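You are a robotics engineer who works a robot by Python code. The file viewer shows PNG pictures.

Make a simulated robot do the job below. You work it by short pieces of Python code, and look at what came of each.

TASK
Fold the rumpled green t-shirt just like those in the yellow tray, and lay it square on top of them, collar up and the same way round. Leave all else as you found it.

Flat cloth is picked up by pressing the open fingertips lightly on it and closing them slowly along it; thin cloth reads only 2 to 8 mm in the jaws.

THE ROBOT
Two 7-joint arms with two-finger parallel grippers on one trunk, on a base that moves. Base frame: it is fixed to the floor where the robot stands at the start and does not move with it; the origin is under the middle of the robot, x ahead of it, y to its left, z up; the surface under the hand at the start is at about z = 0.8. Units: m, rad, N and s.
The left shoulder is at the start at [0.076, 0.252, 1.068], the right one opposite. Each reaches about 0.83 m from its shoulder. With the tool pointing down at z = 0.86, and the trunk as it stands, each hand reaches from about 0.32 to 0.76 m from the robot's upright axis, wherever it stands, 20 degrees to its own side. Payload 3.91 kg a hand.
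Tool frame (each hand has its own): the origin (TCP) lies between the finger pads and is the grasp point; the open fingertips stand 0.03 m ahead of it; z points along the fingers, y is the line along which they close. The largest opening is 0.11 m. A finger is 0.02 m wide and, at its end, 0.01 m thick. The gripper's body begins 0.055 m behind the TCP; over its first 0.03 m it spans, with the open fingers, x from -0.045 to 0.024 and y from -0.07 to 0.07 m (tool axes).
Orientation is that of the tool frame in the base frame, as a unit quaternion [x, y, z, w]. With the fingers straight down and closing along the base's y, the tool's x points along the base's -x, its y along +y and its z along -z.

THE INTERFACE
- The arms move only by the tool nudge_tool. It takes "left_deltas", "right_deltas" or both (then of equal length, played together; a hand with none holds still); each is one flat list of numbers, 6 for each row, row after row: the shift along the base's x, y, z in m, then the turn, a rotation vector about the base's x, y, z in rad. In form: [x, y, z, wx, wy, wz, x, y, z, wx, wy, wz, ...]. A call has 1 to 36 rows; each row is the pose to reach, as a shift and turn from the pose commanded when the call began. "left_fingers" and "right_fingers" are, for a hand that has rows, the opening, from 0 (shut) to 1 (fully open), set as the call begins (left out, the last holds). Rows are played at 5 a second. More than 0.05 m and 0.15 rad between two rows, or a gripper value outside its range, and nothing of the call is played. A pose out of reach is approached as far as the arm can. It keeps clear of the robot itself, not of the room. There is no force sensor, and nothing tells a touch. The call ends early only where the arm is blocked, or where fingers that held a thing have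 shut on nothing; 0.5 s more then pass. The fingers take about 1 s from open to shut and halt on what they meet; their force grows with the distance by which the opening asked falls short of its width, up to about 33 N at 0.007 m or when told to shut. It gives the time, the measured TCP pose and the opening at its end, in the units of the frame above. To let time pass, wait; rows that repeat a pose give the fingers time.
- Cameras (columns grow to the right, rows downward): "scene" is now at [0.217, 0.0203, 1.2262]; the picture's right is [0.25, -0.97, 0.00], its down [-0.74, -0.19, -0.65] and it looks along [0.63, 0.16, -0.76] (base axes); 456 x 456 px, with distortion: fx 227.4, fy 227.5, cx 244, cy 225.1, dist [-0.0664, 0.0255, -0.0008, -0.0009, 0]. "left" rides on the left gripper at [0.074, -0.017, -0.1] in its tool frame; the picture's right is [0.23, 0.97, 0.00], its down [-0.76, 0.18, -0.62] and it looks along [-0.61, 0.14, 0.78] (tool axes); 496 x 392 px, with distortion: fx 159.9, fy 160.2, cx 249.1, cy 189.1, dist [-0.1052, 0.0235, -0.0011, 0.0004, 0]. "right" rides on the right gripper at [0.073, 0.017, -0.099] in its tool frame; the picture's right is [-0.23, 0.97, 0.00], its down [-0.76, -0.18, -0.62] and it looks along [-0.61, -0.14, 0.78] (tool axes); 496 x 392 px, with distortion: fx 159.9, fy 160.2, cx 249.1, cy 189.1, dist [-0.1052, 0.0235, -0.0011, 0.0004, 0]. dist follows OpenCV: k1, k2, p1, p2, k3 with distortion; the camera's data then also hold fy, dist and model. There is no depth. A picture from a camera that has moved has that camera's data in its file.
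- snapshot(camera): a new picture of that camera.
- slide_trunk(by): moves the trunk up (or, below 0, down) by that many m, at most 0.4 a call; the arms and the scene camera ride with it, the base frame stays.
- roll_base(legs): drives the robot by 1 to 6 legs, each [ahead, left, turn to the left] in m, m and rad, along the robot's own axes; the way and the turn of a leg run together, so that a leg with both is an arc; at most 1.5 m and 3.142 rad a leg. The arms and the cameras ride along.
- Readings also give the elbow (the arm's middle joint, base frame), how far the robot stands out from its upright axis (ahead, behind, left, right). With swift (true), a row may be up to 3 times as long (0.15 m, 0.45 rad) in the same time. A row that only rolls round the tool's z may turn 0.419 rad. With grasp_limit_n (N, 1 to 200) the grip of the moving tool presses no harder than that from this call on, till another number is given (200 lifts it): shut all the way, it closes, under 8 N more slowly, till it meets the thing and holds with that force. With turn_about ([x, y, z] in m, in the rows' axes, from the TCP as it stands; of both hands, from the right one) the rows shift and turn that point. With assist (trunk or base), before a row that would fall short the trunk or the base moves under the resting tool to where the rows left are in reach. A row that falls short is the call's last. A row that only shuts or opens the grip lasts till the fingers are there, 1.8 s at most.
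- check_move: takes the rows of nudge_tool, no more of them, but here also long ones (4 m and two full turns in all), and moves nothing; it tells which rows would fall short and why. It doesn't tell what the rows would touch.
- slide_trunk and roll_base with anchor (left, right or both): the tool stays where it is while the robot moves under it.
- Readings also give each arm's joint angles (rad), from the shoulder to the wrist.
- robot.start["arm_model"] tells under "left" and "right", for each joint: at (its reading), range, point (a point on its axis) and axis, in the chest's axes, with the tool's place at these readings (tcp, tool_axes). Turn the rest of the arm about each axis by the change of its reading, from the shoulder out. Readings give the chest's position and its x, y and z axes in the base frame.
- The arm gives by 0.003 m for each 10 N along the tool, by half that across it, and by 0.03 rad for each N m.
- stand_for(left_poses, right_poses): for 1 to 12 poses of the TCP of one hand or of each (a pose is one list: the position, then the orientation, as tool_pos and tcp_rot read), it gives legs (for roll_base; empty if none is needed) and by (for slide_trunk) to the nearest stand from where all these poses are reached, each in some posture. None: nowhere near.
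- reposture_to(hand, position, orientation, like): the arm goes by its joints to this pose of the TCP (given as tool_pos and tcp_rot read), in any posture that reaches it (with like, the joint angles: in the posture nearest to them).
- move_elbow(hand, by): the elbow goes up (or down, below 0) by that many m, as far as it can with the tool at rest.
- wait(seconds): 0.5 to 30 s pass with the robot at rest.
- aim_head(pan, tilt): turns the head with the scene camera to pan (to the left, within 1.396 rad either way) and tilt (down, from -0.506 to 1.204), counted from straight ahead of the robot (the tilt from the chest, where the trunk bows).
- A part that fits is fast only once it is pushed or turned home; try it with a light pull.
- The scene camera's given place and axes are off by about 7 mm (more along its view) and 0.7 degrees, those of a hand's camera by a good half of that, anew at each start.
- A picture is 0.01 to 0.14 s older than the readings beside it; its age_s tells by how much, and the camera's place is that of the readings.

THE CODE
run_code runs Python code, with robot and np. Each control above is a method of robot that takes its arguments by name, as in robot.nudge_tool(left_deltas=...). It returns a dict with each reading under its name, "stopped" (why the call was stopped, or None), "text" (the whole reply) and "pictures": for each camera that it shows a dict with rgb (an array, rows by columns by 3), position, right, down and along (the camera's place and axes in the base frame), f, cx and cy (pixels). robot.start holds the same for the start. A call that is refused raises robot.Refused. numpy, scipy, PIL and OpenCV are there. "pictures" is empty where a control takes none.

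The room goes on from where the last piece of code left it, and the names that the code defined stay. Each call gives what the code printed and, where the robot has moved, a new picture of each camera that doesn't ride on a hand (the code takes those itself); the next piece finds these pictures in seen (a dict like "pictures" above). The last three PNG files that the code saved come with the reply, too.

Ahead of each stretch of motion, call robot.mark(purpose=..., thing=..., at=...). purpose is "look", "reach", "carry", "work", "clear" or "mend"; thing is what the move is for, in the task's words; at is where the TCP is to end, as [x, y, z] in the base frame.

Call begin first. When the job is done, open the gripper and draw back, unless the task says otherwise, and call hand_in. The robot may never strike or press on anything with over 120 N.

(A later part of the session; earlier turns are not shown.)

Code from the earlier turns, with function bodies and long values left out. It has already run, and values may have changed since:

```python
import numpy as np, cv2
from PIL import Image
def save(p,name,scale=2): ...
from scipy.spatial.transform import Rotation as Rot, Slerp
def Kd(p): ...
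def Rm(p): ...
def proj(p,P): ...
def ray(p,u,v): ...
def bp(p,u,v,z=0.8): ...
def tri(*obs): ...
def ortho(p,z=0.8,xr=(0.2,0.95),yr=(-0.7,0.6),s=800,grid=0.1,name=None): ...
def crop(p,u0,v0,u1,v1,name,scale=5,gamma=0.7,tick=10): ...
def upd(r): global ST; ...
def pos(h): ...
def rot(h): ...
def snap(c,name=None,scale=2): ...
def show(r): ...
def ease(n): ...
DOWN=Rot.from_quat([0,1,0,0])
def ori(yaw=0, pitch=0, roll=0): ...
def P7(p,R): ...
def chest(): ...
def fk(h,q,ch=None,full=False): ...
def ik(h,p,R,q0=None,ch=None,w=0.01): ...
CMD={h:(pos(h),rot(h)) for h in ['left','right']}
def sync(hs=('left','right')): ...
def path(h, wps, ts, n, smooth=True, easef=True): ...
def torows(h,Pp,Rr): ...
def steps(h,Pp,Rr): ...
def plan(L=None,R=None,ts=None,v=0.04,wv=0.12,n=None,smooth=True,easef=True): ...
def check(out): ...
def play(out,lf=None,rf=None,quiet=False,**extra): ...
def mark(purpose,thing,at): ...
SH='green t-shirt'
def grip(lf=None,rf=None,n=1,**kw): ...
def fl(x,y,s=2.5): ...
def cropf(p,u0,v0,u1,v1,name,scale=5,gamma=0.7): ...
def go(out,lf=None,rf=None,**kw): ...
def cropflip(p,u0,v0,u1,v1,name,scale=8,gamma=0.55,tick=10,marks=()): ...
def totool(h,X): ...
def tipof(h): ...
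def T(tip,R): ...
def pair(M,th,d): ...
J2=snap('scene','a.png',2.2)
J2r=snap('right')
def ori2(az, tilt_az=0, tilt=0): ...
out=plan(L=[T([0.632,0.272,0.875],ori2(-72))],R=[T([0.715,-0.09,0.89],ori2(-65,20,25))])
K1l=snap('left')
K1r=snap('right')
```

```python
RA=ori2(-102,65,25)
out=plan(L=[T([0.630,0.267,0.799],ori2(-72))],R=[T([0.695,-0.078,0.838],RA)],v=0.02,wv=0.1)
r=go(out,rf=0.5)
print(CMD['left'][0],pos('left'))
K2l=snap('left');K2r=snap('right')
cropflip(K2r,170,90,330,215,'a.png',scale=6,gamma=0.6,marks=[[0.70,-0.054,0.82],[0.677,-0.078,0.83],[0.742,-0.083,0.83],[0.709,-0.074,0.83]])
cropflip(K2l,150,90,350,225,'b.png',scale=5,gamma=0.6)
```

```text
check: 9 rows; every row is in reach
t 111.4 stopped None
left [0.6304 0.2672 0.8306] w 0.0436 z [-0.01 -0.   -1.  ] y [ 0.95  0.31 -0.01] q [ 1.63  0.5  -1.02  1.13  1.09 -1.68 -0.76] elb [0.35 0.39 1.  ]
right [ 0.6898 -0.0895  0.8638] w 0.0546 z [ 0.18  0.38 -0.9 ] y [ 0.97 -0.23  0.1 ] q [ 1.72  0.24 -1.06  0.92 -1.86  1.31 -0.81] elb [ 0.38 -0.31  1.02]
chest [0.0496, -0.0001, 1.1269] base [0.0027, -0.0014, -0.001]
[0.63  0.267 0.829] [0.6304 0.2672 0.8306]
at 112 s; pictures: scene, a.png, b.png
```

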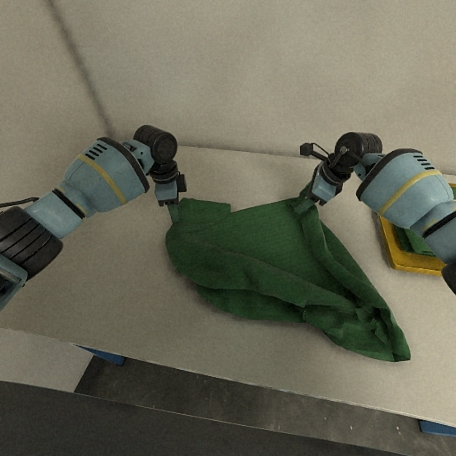

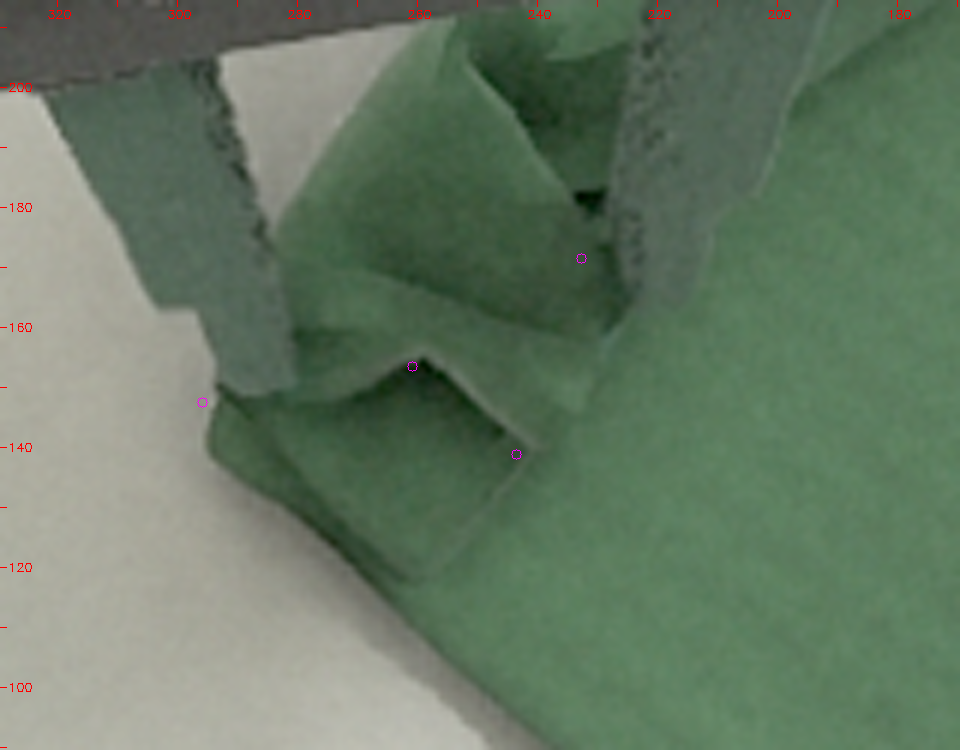

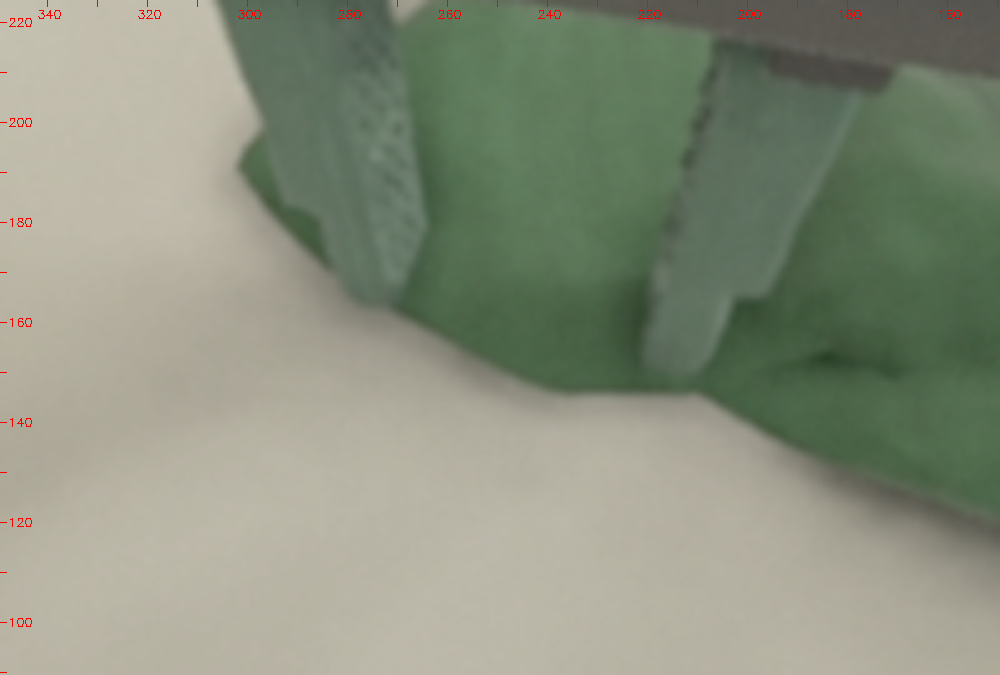

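```python
for nm,o in [('mid',((K2r,259.5,155),(K1r,226,131))),('corner',((K2r,240,140),(K1r,217,110))),('tuck',((K2r,262,118),(K1r,243,100))),('far',((K2r,294,150),(K1r,250,140))),('low',((K2r,296,141),(K1r,252,130))),('hem2',((K2r,252,205),(K1r,208,172)))]:
    X,e=tri(*o);print(nm,X.round(3),np.round(e,4),totool('right',X).round(3))
for y in (0.0275,-0.0275):
    for x in (0.01,-0.01): print(x,y,(pos('right')+rot('right').apply([x,y,0.03])).round(3))
```

```text
mid [ 0.708 -0.074  0.834] [0.0008 0.0008] [0.005 0.011 0.036]
corner [ 0.697 -0.054  0.828] [0.0007 0.0007] [ 0.019 -0.005  0.047]
tuck [ 0.726 -0.042  0.823] [0.0029 0.0029] [0.032 0.02  0.062]
far [ 0.739 -0.083  0.835] [0.0013 0.0013] [0.002 0.043 0.038]
low [ 0.751 -0.077  0.81 ] [0.0027 0.0027] [-0.     0.051  0.065]
hem2 [ 0.683 -0.108  0.864] [0.0013 0.0013] [-0.017 -0.002 -0.008]
0.01 0.0275 [ 0.724 -0.075  0.844]
-0.01 0.0275 [ 0.72  -0.093  0.835]
0.01 -0.0275 [ 0.67  -0.063  0.838]
-0.01 -0.0275 [ 0.667 -0.081  0.83 ]
at 112 s; pictures: none, as the robot has not moved
```

```python
out=plan(R=[T([0.696,-0.074,0.825],RA)],n=2)
r=go(out)
r=grip(lf=0,rf=0,n=6,grasp_limit_n=6)
K3l=snap('left');K3r=snap('right')
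cropflip(K3r,170,90,330,215,'a.png',scale=6,gamma=0.6)
cropflip(K3l,150,90,350,225,'b.png',scale=5,gamma=0.6)
```

```text
check: 2 rows; every row is in reach
t 112.3 stopped None
left [0.6304 0.2672 0.8306] w 0.0436 z [-0.01 -0.   -1.  ] y [ 0.95  0.31 -0.01] q [ 1.63  0.5  -1.02  1.13  1.09 -1.68 -0.76] elb [0.35 0.39 1.  ]
right [ 0.6911 -0.0855  0.8511] w 0.0546 z [ 0.18  0.38 -0.9 ] y [ 0.97 -0.23  0.1 ] q [ 1.7   0.22 -1.07  0.89 -1.87  1.28 -0.83] elb [ 0.38 -0.3   1.01]
chest [0.0496, -0.0001, 1.1268] base [0.0027, -0.0014, -0.001]
t 117.0 widths 0.0039 0.0046 None
at 117 s; pictures: scene, a.png, b.png
```

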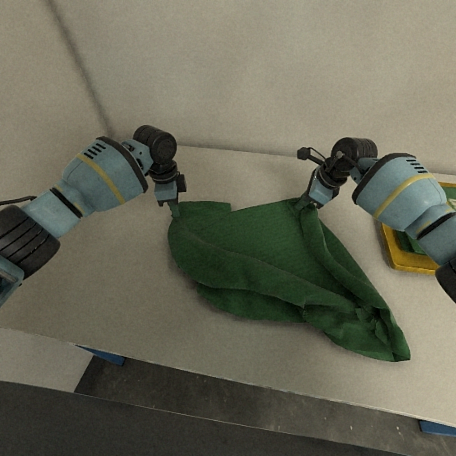

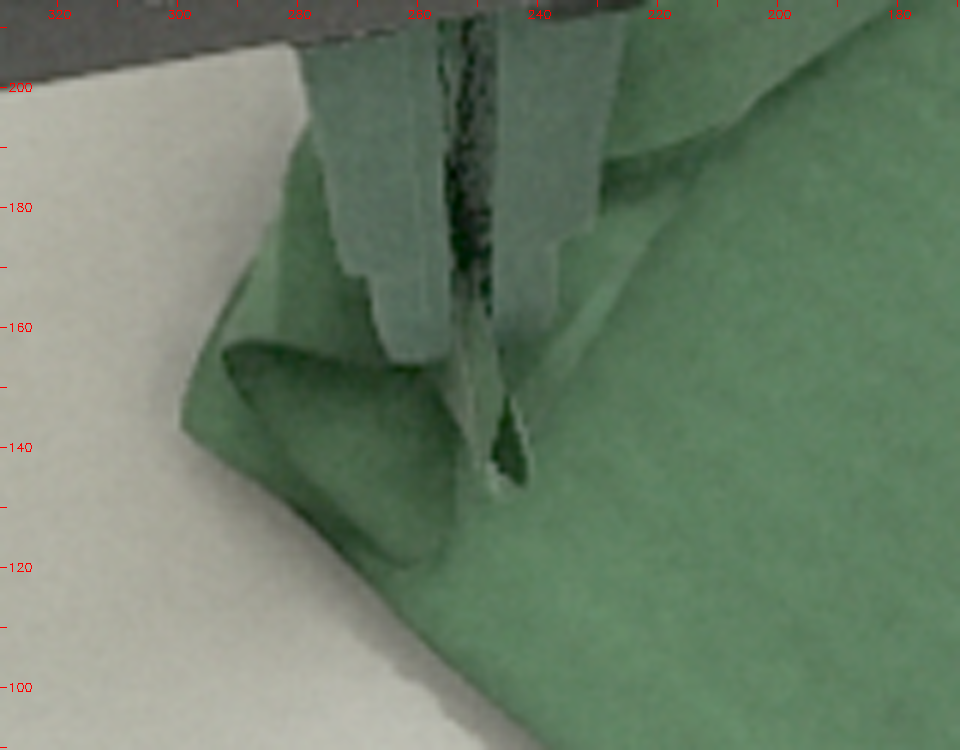

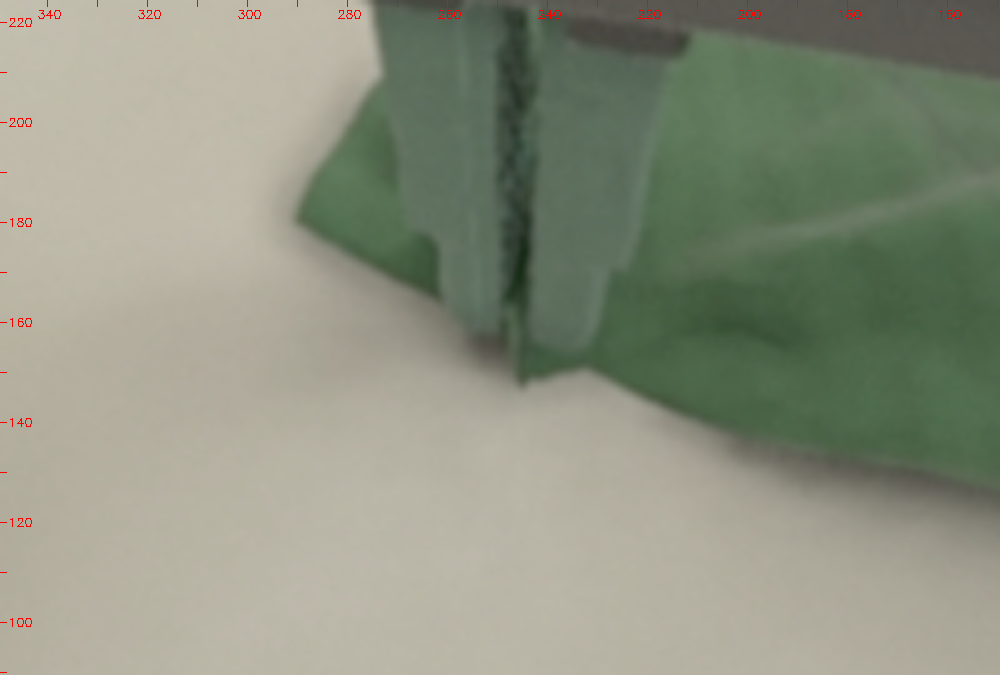

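```python
L=[T([0.62,0.29,0.90],ori2(-78,0,5)),T([0.52,0.325,1.15],ori2(-90,-20,30)),T([0.50,0.325,1.33],ori2(-90,-20,50))]
Rr=[T([0.67,-0.11,0.92],ori2(-98,60,28)),T([0.53,-0.145,1.13],ori2(-90,40,42)),T([0.50,-0.145,1.30],ori2(-90,35,58))]
out=plan(L=L,R=Rr,v=0.032)
mark('work',SH+': hang it by one side',out['left'][0][-1]+[0,0,0.13])
r=go(out,lf=0,rf=0,grasp_limit_n=15)
if r:
    r=upd(robot.slide_trunk(by=0.13)); show(r); sync()
    upd(robot.aim_head(pan=0.15,tilt=0.55))
    M1=snap('scene','a.png',2.3)
```

```text
check: 20 rows; every row is in reach
t 121.5 stopped None
left [0.4787 0.3333 1.3483] w 0.0034 z [ 0.72 -0.27 -0.64] y [0.69 0.11 0.72] q [ 2.42  0.98 -0.8   1.7   1.57 -1.8  -0.81] elb [0.25 0.52 1.21]
right [ 0.4798 -0.1592  1.315 ] w 0.0041 z [ 0.7   0.49 -0.53] y [ 0.68 -0.22  0.69] q [ 2.2   0.68 -0.66  1.95 -1.73  1.66 -0.35] elb [ 0.33 -0.45  1.18]
chest [0.0502, 0.0001, 1.1271] base [0.0027, -0.0014, -0.001]
t 124.0 stopped None
left [0.482  0.3328 1.4749] w 0.0034 z [ 0.71 -0.26 -0.65] y [0.69 0.11 0.71] q [ 1.88  0.8  -0.6   1.56  1.33 -1.85 -0.94] elb [0.24 0.48 1.32]
right [ 0.483  -0.159   1.4409] w 0.0041 z [ 0.69  0.49 -0.53] y [ 0.69 -0.22  0.69] q [ 1.84  0.68 -0.8   1.79 -1.76  1.5  -0.48] elb [ 0.27 -0.45  1.32]
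chest [-0.0131, -0.0, 1.2605] base [0.0028, -0.0014, -0.001]
at 126 s; pictures: scene, a.png
```

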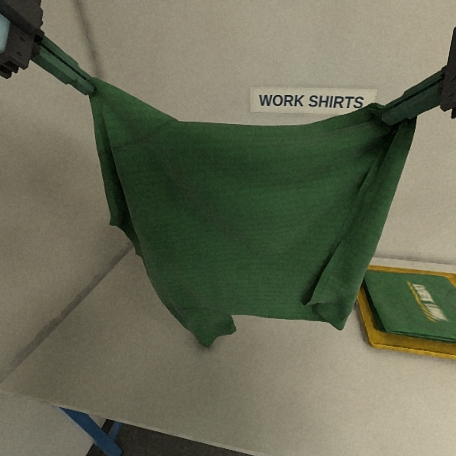

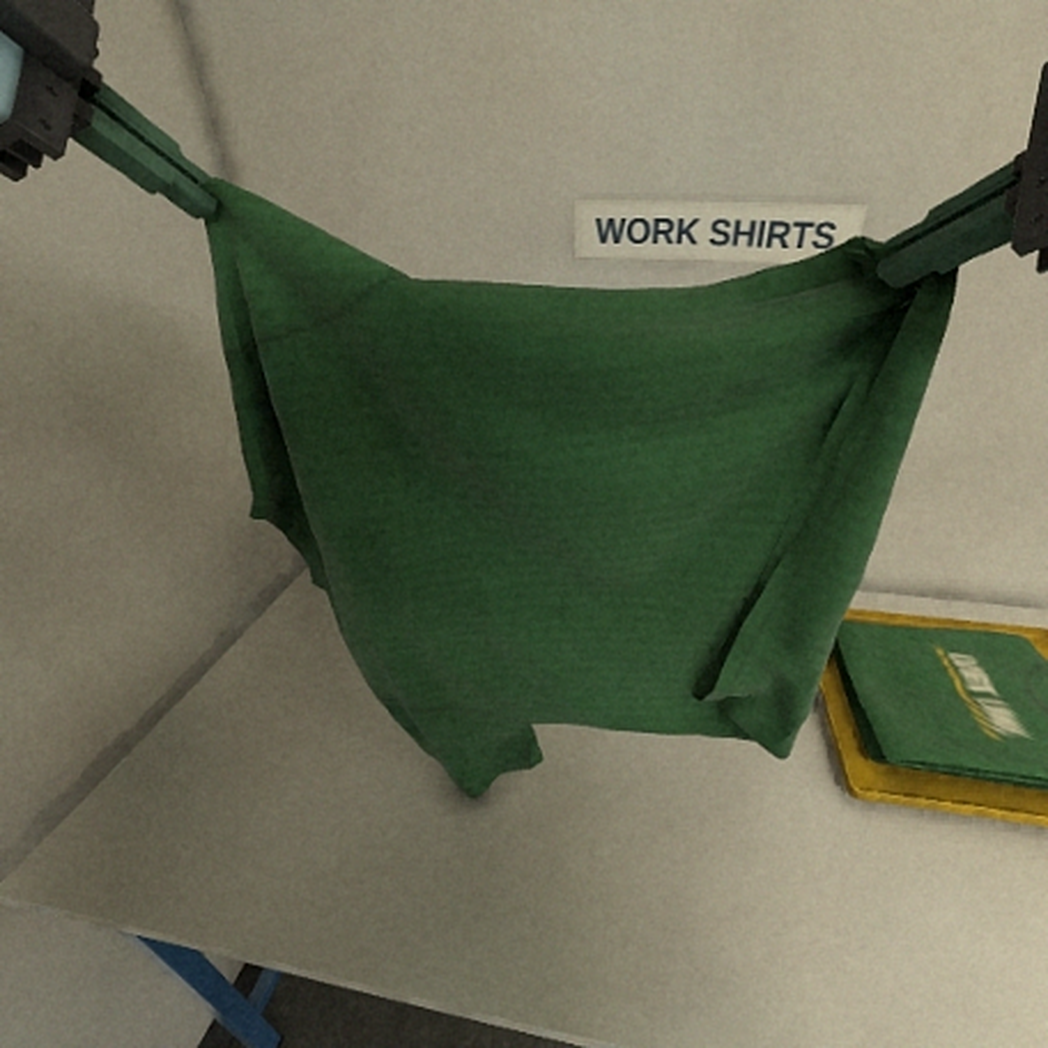

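```python
M1=snap('scene');M1l=snap('left');M1r=snap('right')
def g(p,gm=0.6): return (255*(p['rgb']/255.)**gm).astype(np.uint8)
save(np.ascontiguousarray(g(M1l)[::-1,::-1]),'b.png',2);save(np.ascontiguousarray(g(M1r)[::-1,::-1]),'c.png',2)
def vortho(p,x=0.5,yr=(-0.3,0.5),zr=(0.78,1.52),s=1200,name='a.png'):
    H=int((zr[1]-zr[0])*s);W=int((yr[1]-yr[0])*s)
    Z,Y=np.meshgrid(zr[1]-np.arange(H)/s,yr[1]-np.arange(W)/s,indexing='ij')
    uv=np.nan_to_num(proj(p,np.stack([np.full(Z.size,x),Y.ravel(),Z.ravel()],1)),nan=-100).astype(np.float32)
    im=cv2.remap(g(p),uv[:,0].reshape(H,W),uv[:,1].reshape(H,W),cv2.INTER_CUBIC);ov=im.copy()
    for z in np.arange(np.ceil(zr[0]*10)/10,zr[1],0.1):
        r_=int((zr[1]-z)*s);cv2.line(ov,(0,r_),(W,r_),(255,255,255),1);[cv2.putText(i,'%.1f'%z,(2,r_-2),0,0.45,(255,0,0),1) for i in (im,ov)]
    for y in np.arange(np.ceil(yr[0]*10)/10,yr[1],0.1):
        c=int((yr[1]-y)*s);cv2.line(ov,(c,0),(c,H),(255,255,255),1);[cv2.putText(i,'%.1f'%y,(c+2,12),0,0.45,(255,0,0),1) for i in (im,ov)]
    Image.fromarray(cv2.addWeighted(im,0.75,ov,0.25,0)).save(name)
vortho(M1,0.503)
print(tipof('left'),tipof('right'))
```

```text
[0.50033422 0.32543637 1.45814953] [ 0.50098813 -0.14444422  1.42793132]
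at 126 s; pictures: b.png, c.png, a.png
```

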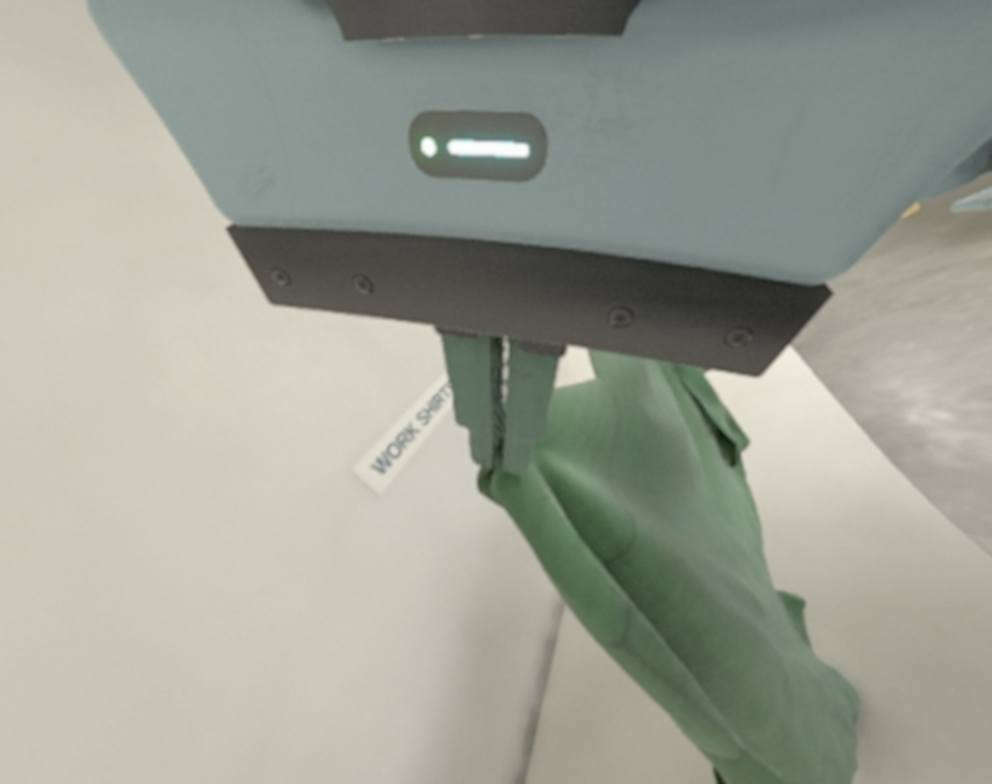

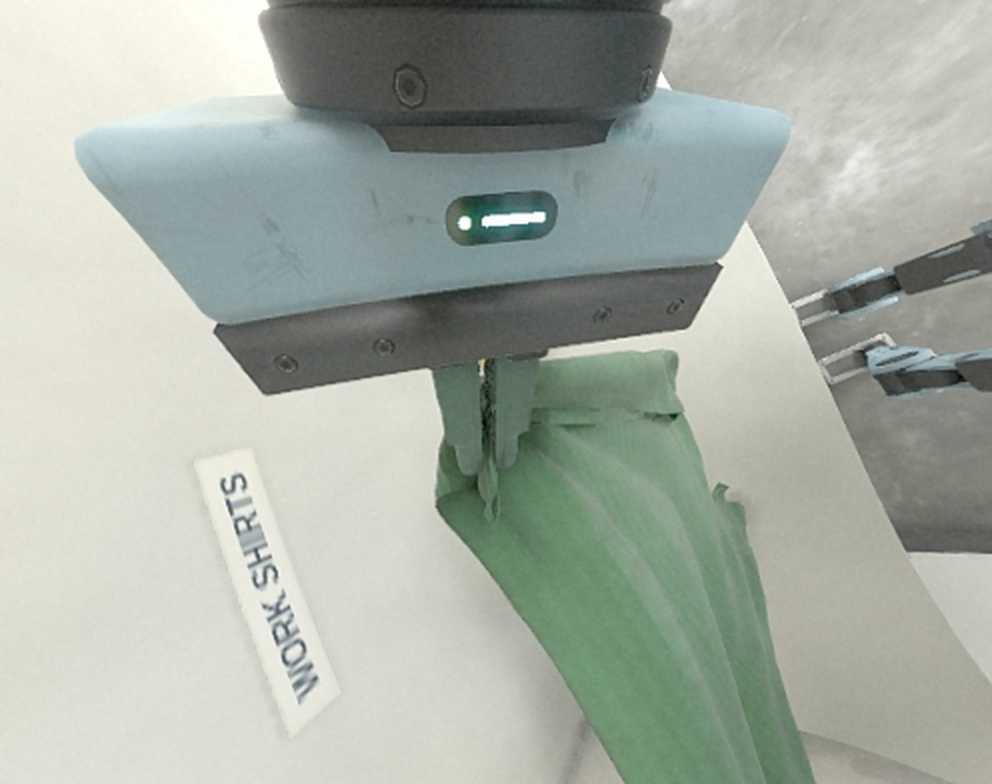

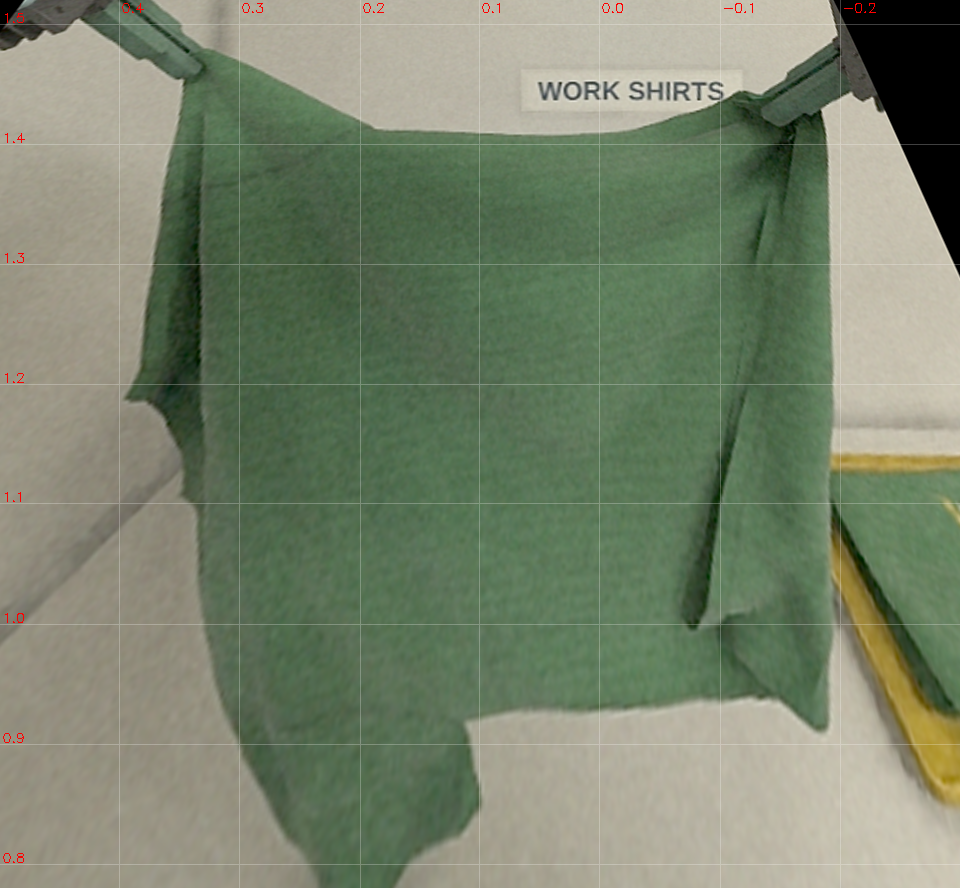

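```python
for azr,tl in [(50,35),(35,35),(20,35)]:
    L=[T([0.47,0.335,1.465],ori2(-78,-10,46)),T([0.44,0.345,1.47],ori2(-65,0,42))]
    Rr=[T([0.47,-0.145,1.43],ori2(-25,50,45)),T([0.44,-0.16,1.43],ori2(azr,60,tl))]
    out=plan(L=L,R=Rr,v=0.03,wv=0.12); t=check(out)
    if 'every row' in t: break
print(azr)
if 'every row' in t:
    mark('work',SH+': unwind the hem',out['right'][0][-1])
    r=play(out)
    M2=snap('scene');M2l=snap('left');M2r=snap('right')
    save(np.ascontiguousarray(g(M2l)[::-1,::-1]),'b.png',2);save(np.ascontiguousarray(g(M2r)[::-1,::-1]),'c.png',2);vortho(M2,0.443,zr=(0.72,1.52),s=1100)
```

```text
check: 22 rows; every row is in reach
50
t 131.2 stopped None
left [0.4174 0.3456 1.4954] w 0.0035 z [ 0.67  0.   -0.74] y [0.67 0.42 0.61] q [ 2.4   0.95 -1.24  1.63  1.56 -1.87 -0.46] elb [0.17 0.51 1.4 ]
right [ 0.428  -0.1745  1.4582] w 0.0041 z [ 0.28  0.49 -0.82] y [-0.78  0.62  0.1 ] q [ 2.03  0.61 -0.85  1.48 -1.3   1.86 -2.91] elb [ 0.27 -0.42  1.37]
chest [-0.0139, 0.0002, 1.2603] base [0.0028, -0.0014, -0.001]
at 133 s; pictures: scene, b.png, c.png, a.png
```

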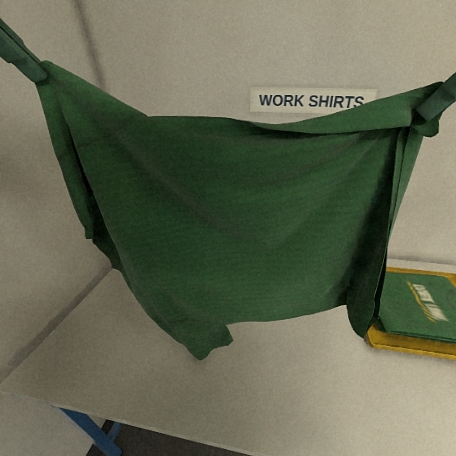

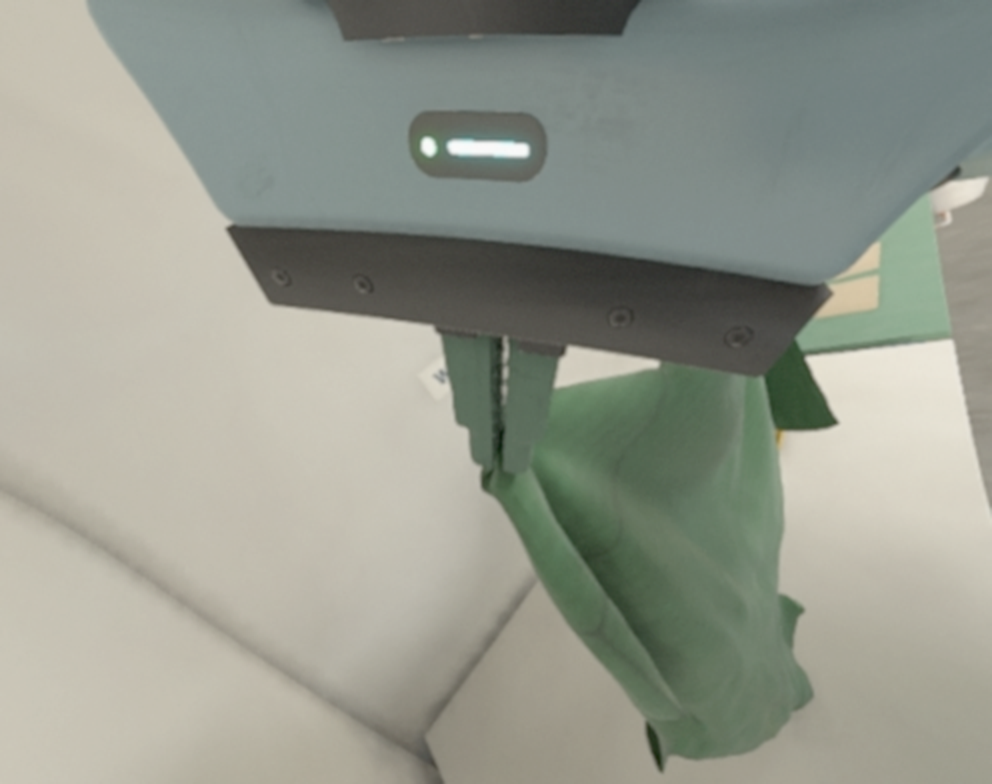

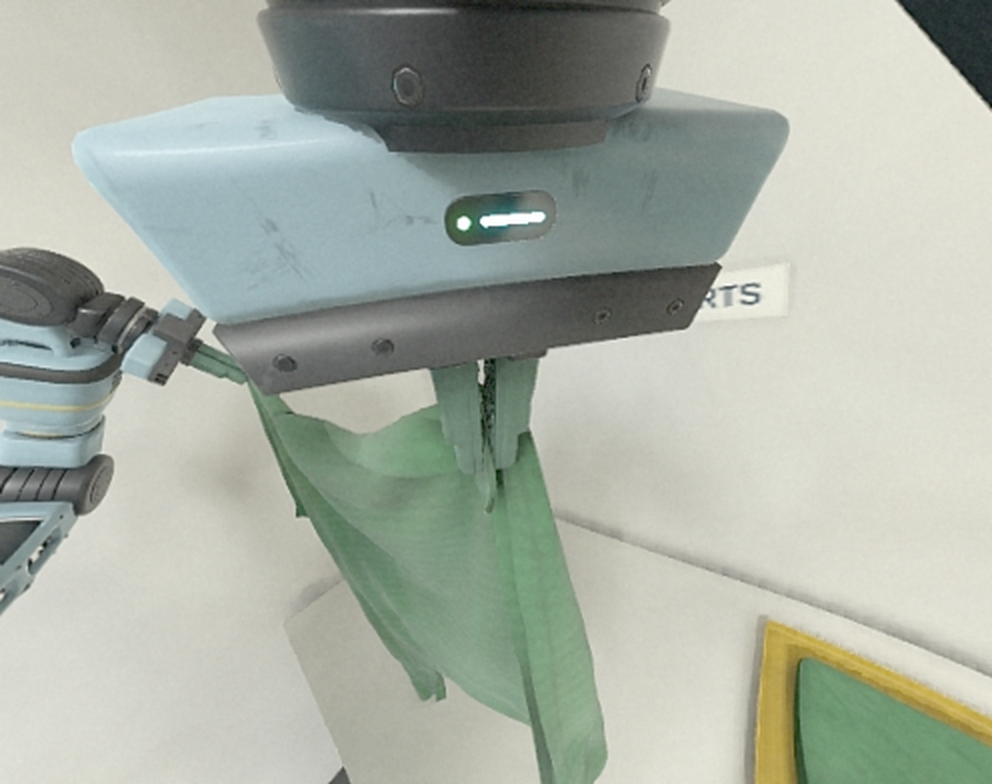

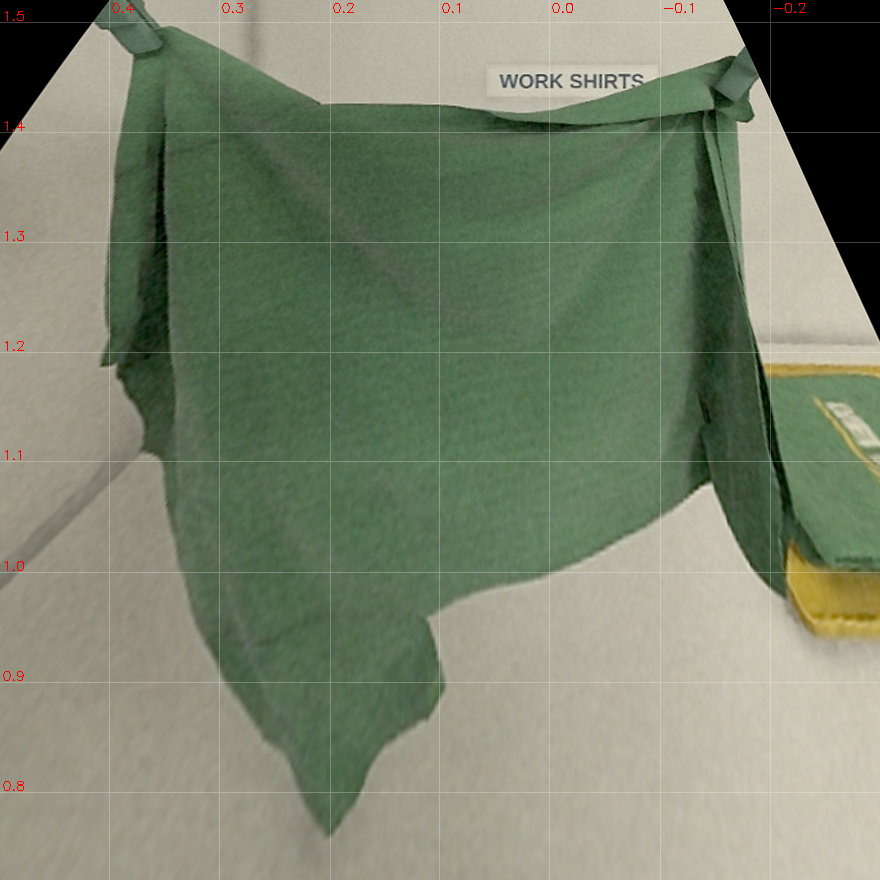

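```python
out=plan(L=[T([0.44,0.355,1.505],ori2(-65,0,45))],R=[T([0.44,-0.17,1.415],ori2(50,60,35))],v=0.012); 
r=go(out)
if r:
    M2=snap('scene');M2l=snap('left');M2r=snap('right')
    save(np.ascontiguousarray(g(M2l)[::-1,::-1]),'b.png',2);save(np.ascontiguousarray(g(M2r)[::-1,::-1]),'c.png',2);vortho(M2,0.443,zr=(0.72,1.55),s=1100)
```

```text
check: 4 rows; every row is in reach
t 133.9 stopped None
left [0.4157 0.355  1.5292] w 0.0035 z [ 0.71  0.   -0.71] y [0.64 0.42 0.64] q [ 2.5   0.93 -1.3   1.54  1.56 -1.84 -0.52] elb [0.16 0.5  1.42]
right [ 0.4287 -0.1849  1.4435] w 0.0041 z [ 0.28  0.5  -0.82] y [-0.78  0.62  0.1 ] q [ 1.99  0.65 -0.84  1.53 -1.3   1.85 -2.92] elb [ 0.27 -0.43  1.36]
chest [-0.0141, 0.0001, 1.2605] base [0.0027, -0.0014, -0.001]
at 135 s; pictures: scene, b.png, c.png, a.png
```

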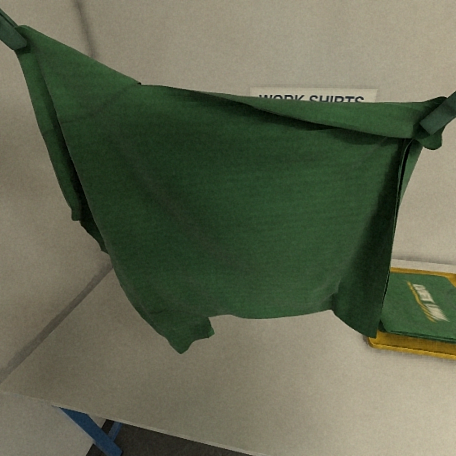

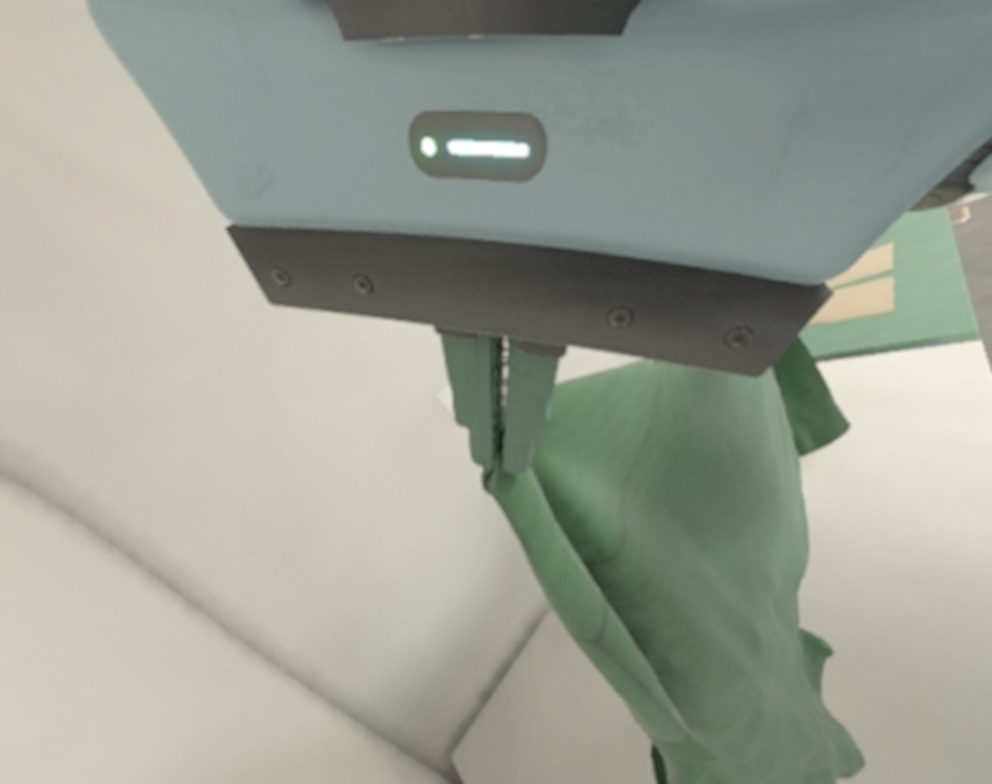

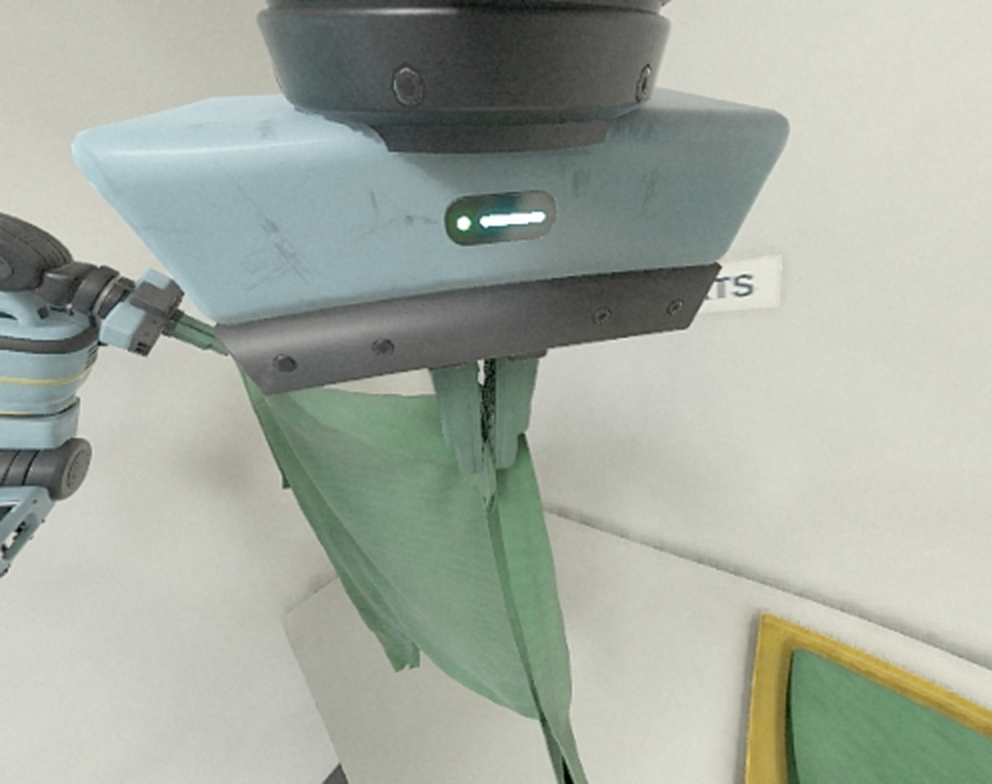

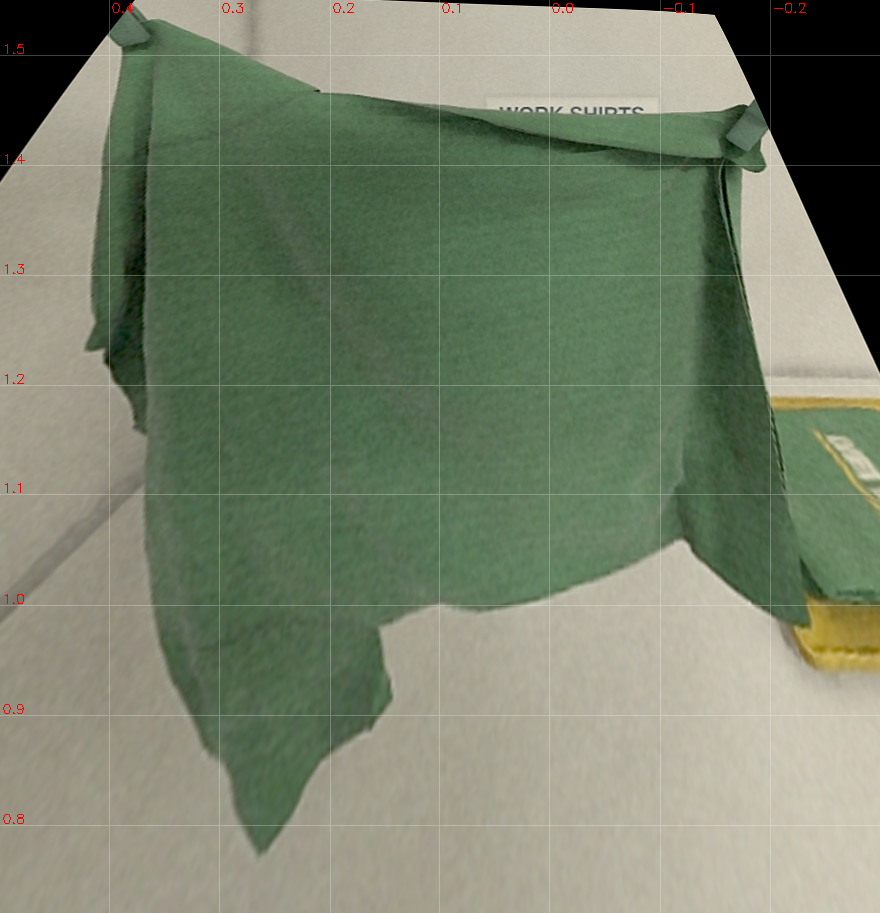

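```python
print('sleeve tip',tri((M2,181,352),(M2r,*fl(398,671,2))),tri((M2,181,352),(M2l,*fl(862,760,2))))
print('sleeve under',tri((M2,214,333),(M2r,*fl(418,667,2))),tri((M2,214,333),(M2l,*fl(832,652,2))))
print('hem corner',tri((M2,376,337),(M2l,*fl(848,427,2))))
print('neck up',tri((M2,71,219),(M2r,*fl(283,488,2))))
for nm,xy in [('foot1',(795,312)),('foot2',(822,368)),('knee',(990,255)),('knee2',(990,372))]:
    o,D=ray(M1r,*fl(*xy,2)); print(nm,[(o+D*(z-o[2])/D[2]).round(2) for z in (0,0.3,0.6)])
```

```text
sleeve tip (array([0.41528805, 0.235982  , 0.85333988]), [0.003765104369984739, 0.003765104369984645]) (array([0.39815285, 0.22720718, 0.87401024]), [0.0035630594598027353, 0.0035630594598027683])
sleeve under (array([0.43112793, 0.14116538, 0.94041173]), [0.0034706281851159485, 0.00347062818511597]) (array([0.41347072, 0.14302049, 0.94510817]), [0.01167009423218507, 0.011670094232184985])
hem corner (array([ 0.38414447, -0.19248867,  1.05509549]), [0.007864046336193944, 0.007864046336194051])
neck up (array([0.41890194, 0.39542709, 1.25013431]), [0.00023107005122143513, 0.0002310700512215249])
foot1 [array([ 0.1 , -0.11,  0.  ]), array([ 0.16, -0.12,  0.3 ]), array([ 0.22, -0.13,  0.6 ])]
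foot2 [array([0.11, 0.11, 0.  ]), array([0.16, 0.06, 0.3 ]), array([0.22, 0.01, 0.6 ])]
knee [array([-0.3 , -0.04,  0.  ]), array([-0.16, -0.06,  0.3 ]), array([-0.03, -0.09,  0.6 ])]
knee2 [array([-0.2 ,  0.28,  0.  ]), array([-0.08,  0.19,  0.3 ]), array([0.04, 0.11, 0.6 ])]
at 135 s; pictures: none, as the robot has not moved
```

```python
def lay1(x0):
    L=[T([x0,0.385,1.485],ori2(-65,0,22)),T([x0+0.01,0.385,1.44],ori2(-65,0,22)),T([x0+0.13,0.355,1.32],ori2(-70,0,28)),T([x0+0.25,0.33,1.20],ori2(-75,0,30))]
    Rr=[T([x0,-0.142,1.40],ori2(45,70,28)),T([x0+0.01,-0.142,1.355],ori2(45,70,28)),T([x0+0.13,-0.172,1.235],ori2(40,60,28)),T([x0+0.25,-0.197,1.118],ori2(32,50,28))]
    return plan(L=L,R=Rr,v=0.024)
for x0 in (0.29,0.31,0.33):
    out=lay1(x0); t=check(out)
    if 'every row' in t: break
print(x0)
```

```text
check: 27 rows; left hand would fall short: row 7, 8, 9, 10, 11 (row 7: joint 1, 6 at its end (1 is at the shoulder); short by 0.012 m and 0.052 rad; another posture of the arm reaches the last pose; with assist the robot looks for a place from which the rows are in reach)
check: 26 rows; left hand would fall short: row 7, 8, 9 (row 7: joint 1, 6 at its end (1 is at the shoulder); short by 0.009 m and 0.052 rad; another posture of the arm reaches the last pose; with assist the robot looks for a place from which the rows are in reach)
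check: 25 rows; left hand would fall short: row 7 (row 7: joint 1, 6 at its end (1 is at the shoulder); short by 0.005 m and 0.052 rad; another posture of the arm reaches the last pose; with assist the robot looks for a place from which the rows are in reach)
0.33
at 135 s; pictures: scene
```

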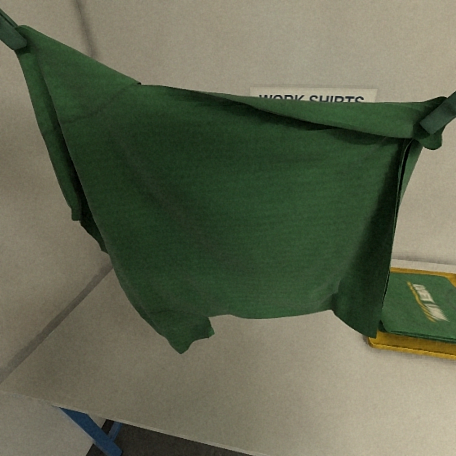

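```python
def lay1(x0,ta,tl):
    L=[T([x0,0.385,1.485],ori2(-65,ta,tl)),T([x0+0.01,0.385,1.44],ori2(-65,ta,tl)),T([x0+0.13,0.355,1.32],ori2(-70,ta*0.7,35)),T([x0+0.25,0.33,1.20],ori2(-75,-15,32))]
    Rr=[T([x0,-0.142,1.40],ori2(45,70,28)),T([x0+0.01,-0.142,1.355],ori2(45,70,28)),T([x0+0.13,-0.172,1.235],ori2(40,60,28)),T([x0+0.25,-0.197,1.118],ori2(32,50,28))]
    return plan(L=L,R=Rr,v=0.024)
ok=False
for x0 in (0.29,0.31):
  for ta,tl in [(-40,35),(-55,40),(-25,40),(-60,50)]:
    out=lay1(x0,ta,tl); t=check(out)
    if 'every row' in t: ok=True;break
  if ok:break
print(x0,ta,tl)
```

```text
check: 27 rows; every row is in reach
0.29 -40 35
at 135 s; pictures: scene
```

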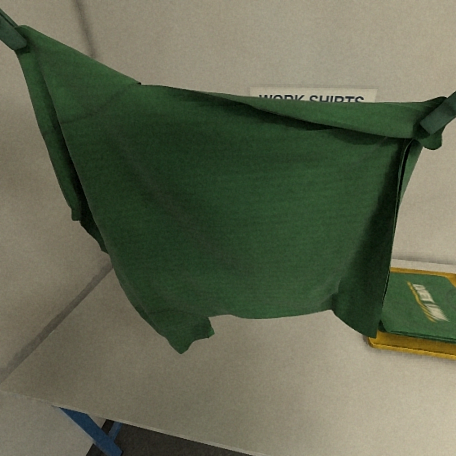

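```python
mark('work',SH+': lay it flat, face down',out['left'][0][-1])
upd(robot.aim_head(pan=0.15,tilt=0.80))
r=play(out)
N1=snap('scene','a.png',2.3);N1l=snap('left');N1r=snap('right')
save(np.ascontiguousarray(g(N1l)[::-1,::-1]),'b.png',2);save(np.ascontiguousarray(g(N1r)[::-1,::-1]),'c.png',2)
```

```text
t 142.2 stopped None
left [0.5213 0.3347 1.2282] w 0.0034 z [ 0.51 -0.14 -0.85] y [0.84 0.3  0.46] q [ 2.16  1.08 -1.77  1.77  1.58 -1.22 -0.59] elb [0.17 0.53 1.33]
right [ 0.5276 -0.2074  1.1482] w 0.0041 z [ 0.3   0.36 -0.88] y [-0.55  0.82  0.14] q [ 1.54  0.82 -1.16  1.7  -1.64  1.38 -2.86] elb [ 0.25 -0.48  1.23]
chest [-0.0143, 0.0002, 1.2604] base [0.0027, -0.0014, -0.001]
at 144 s; pictures: scene, a.png, b.png, c.png
```

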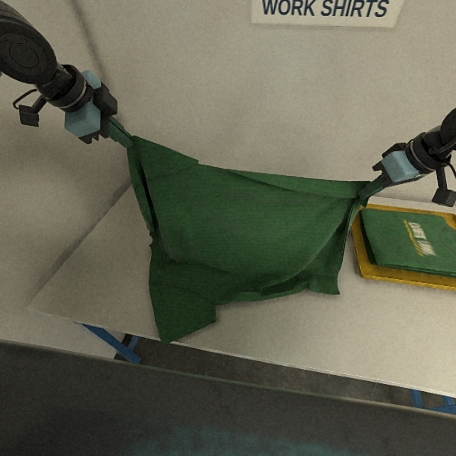

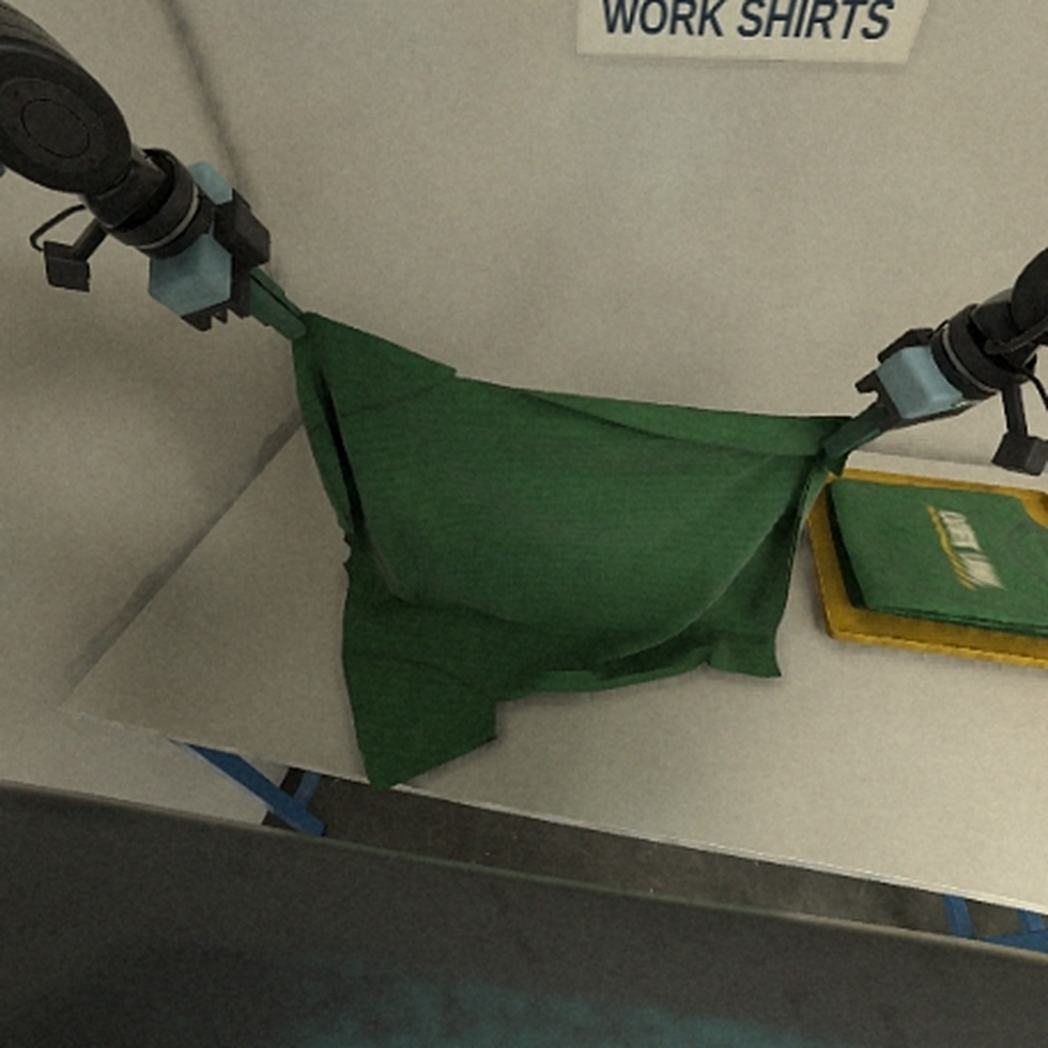

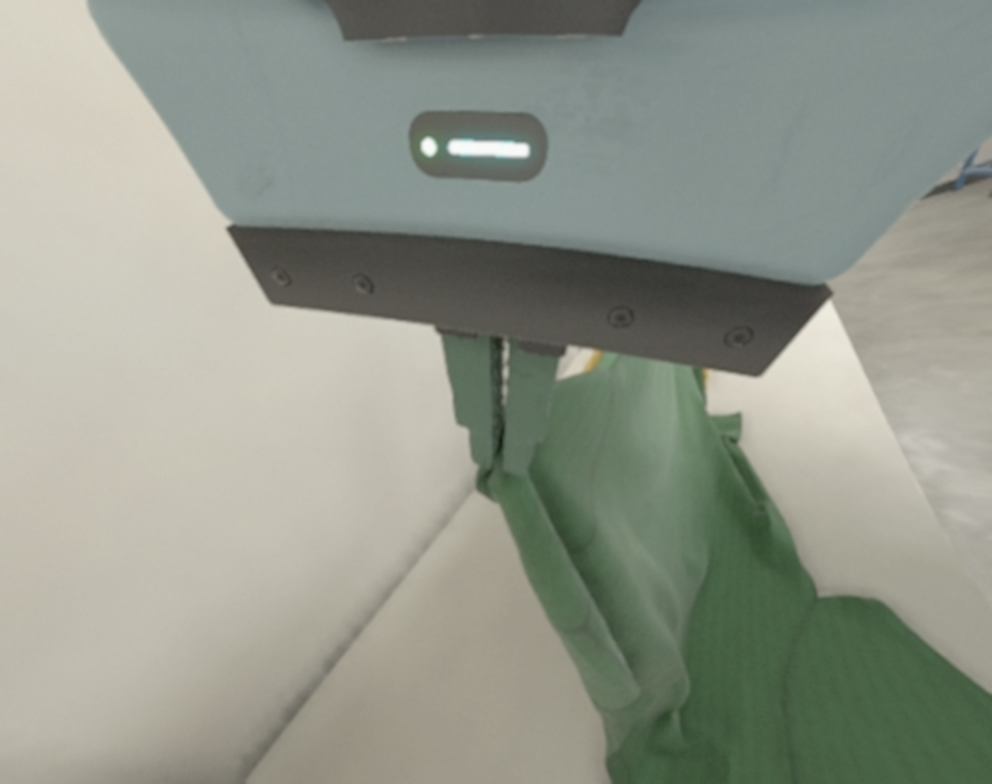

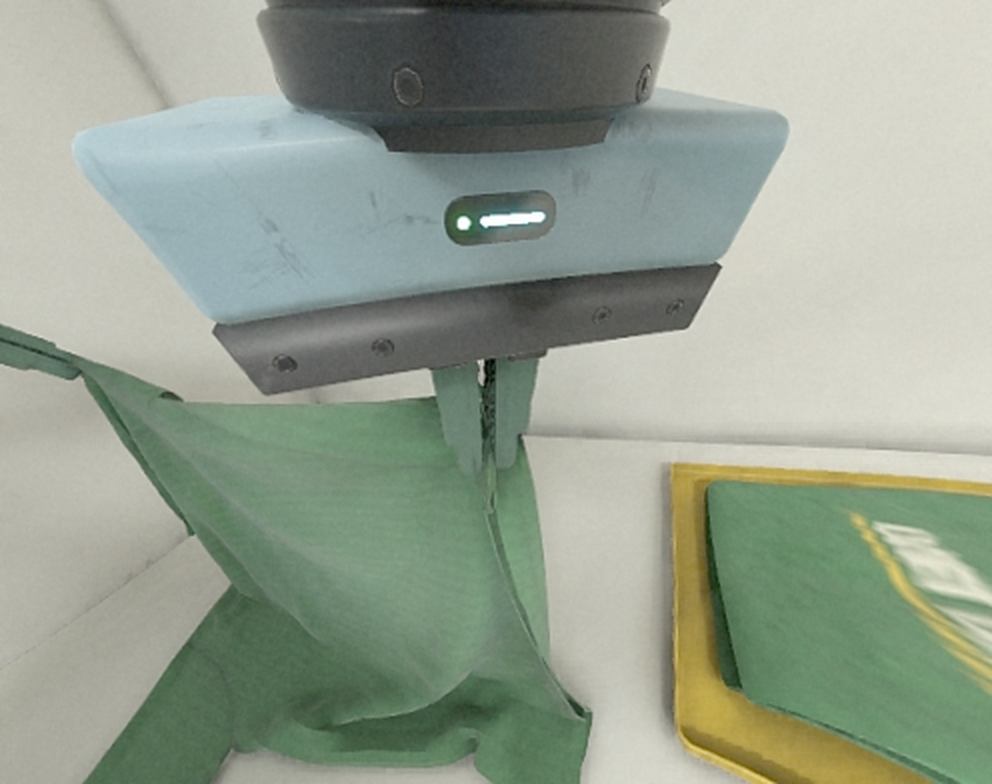

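```python
def gp(p,gm=0.6):
    q=dict(p);q['rgb']=g(p,gm);return q
ortho(gp(N1),z=0.803,xr=(0.2,0.75),yr=(-0.35,0.55),s=1200,name='a.png',grid=0.05)
ortho(gp(N1l),z=0.803,xr=(0.2,0.75),yr=(-0.35,0.55),s=1200,name='b.png',grid=0.05)
ortho(gp(N1r),z=0.803,xr=(0.2,0.75),yr=(-0.35,0.55),s=1200,name='c.png',grid=0.05)
```

```text
at 144 s; pictures: a.png, b.png, c.png
```

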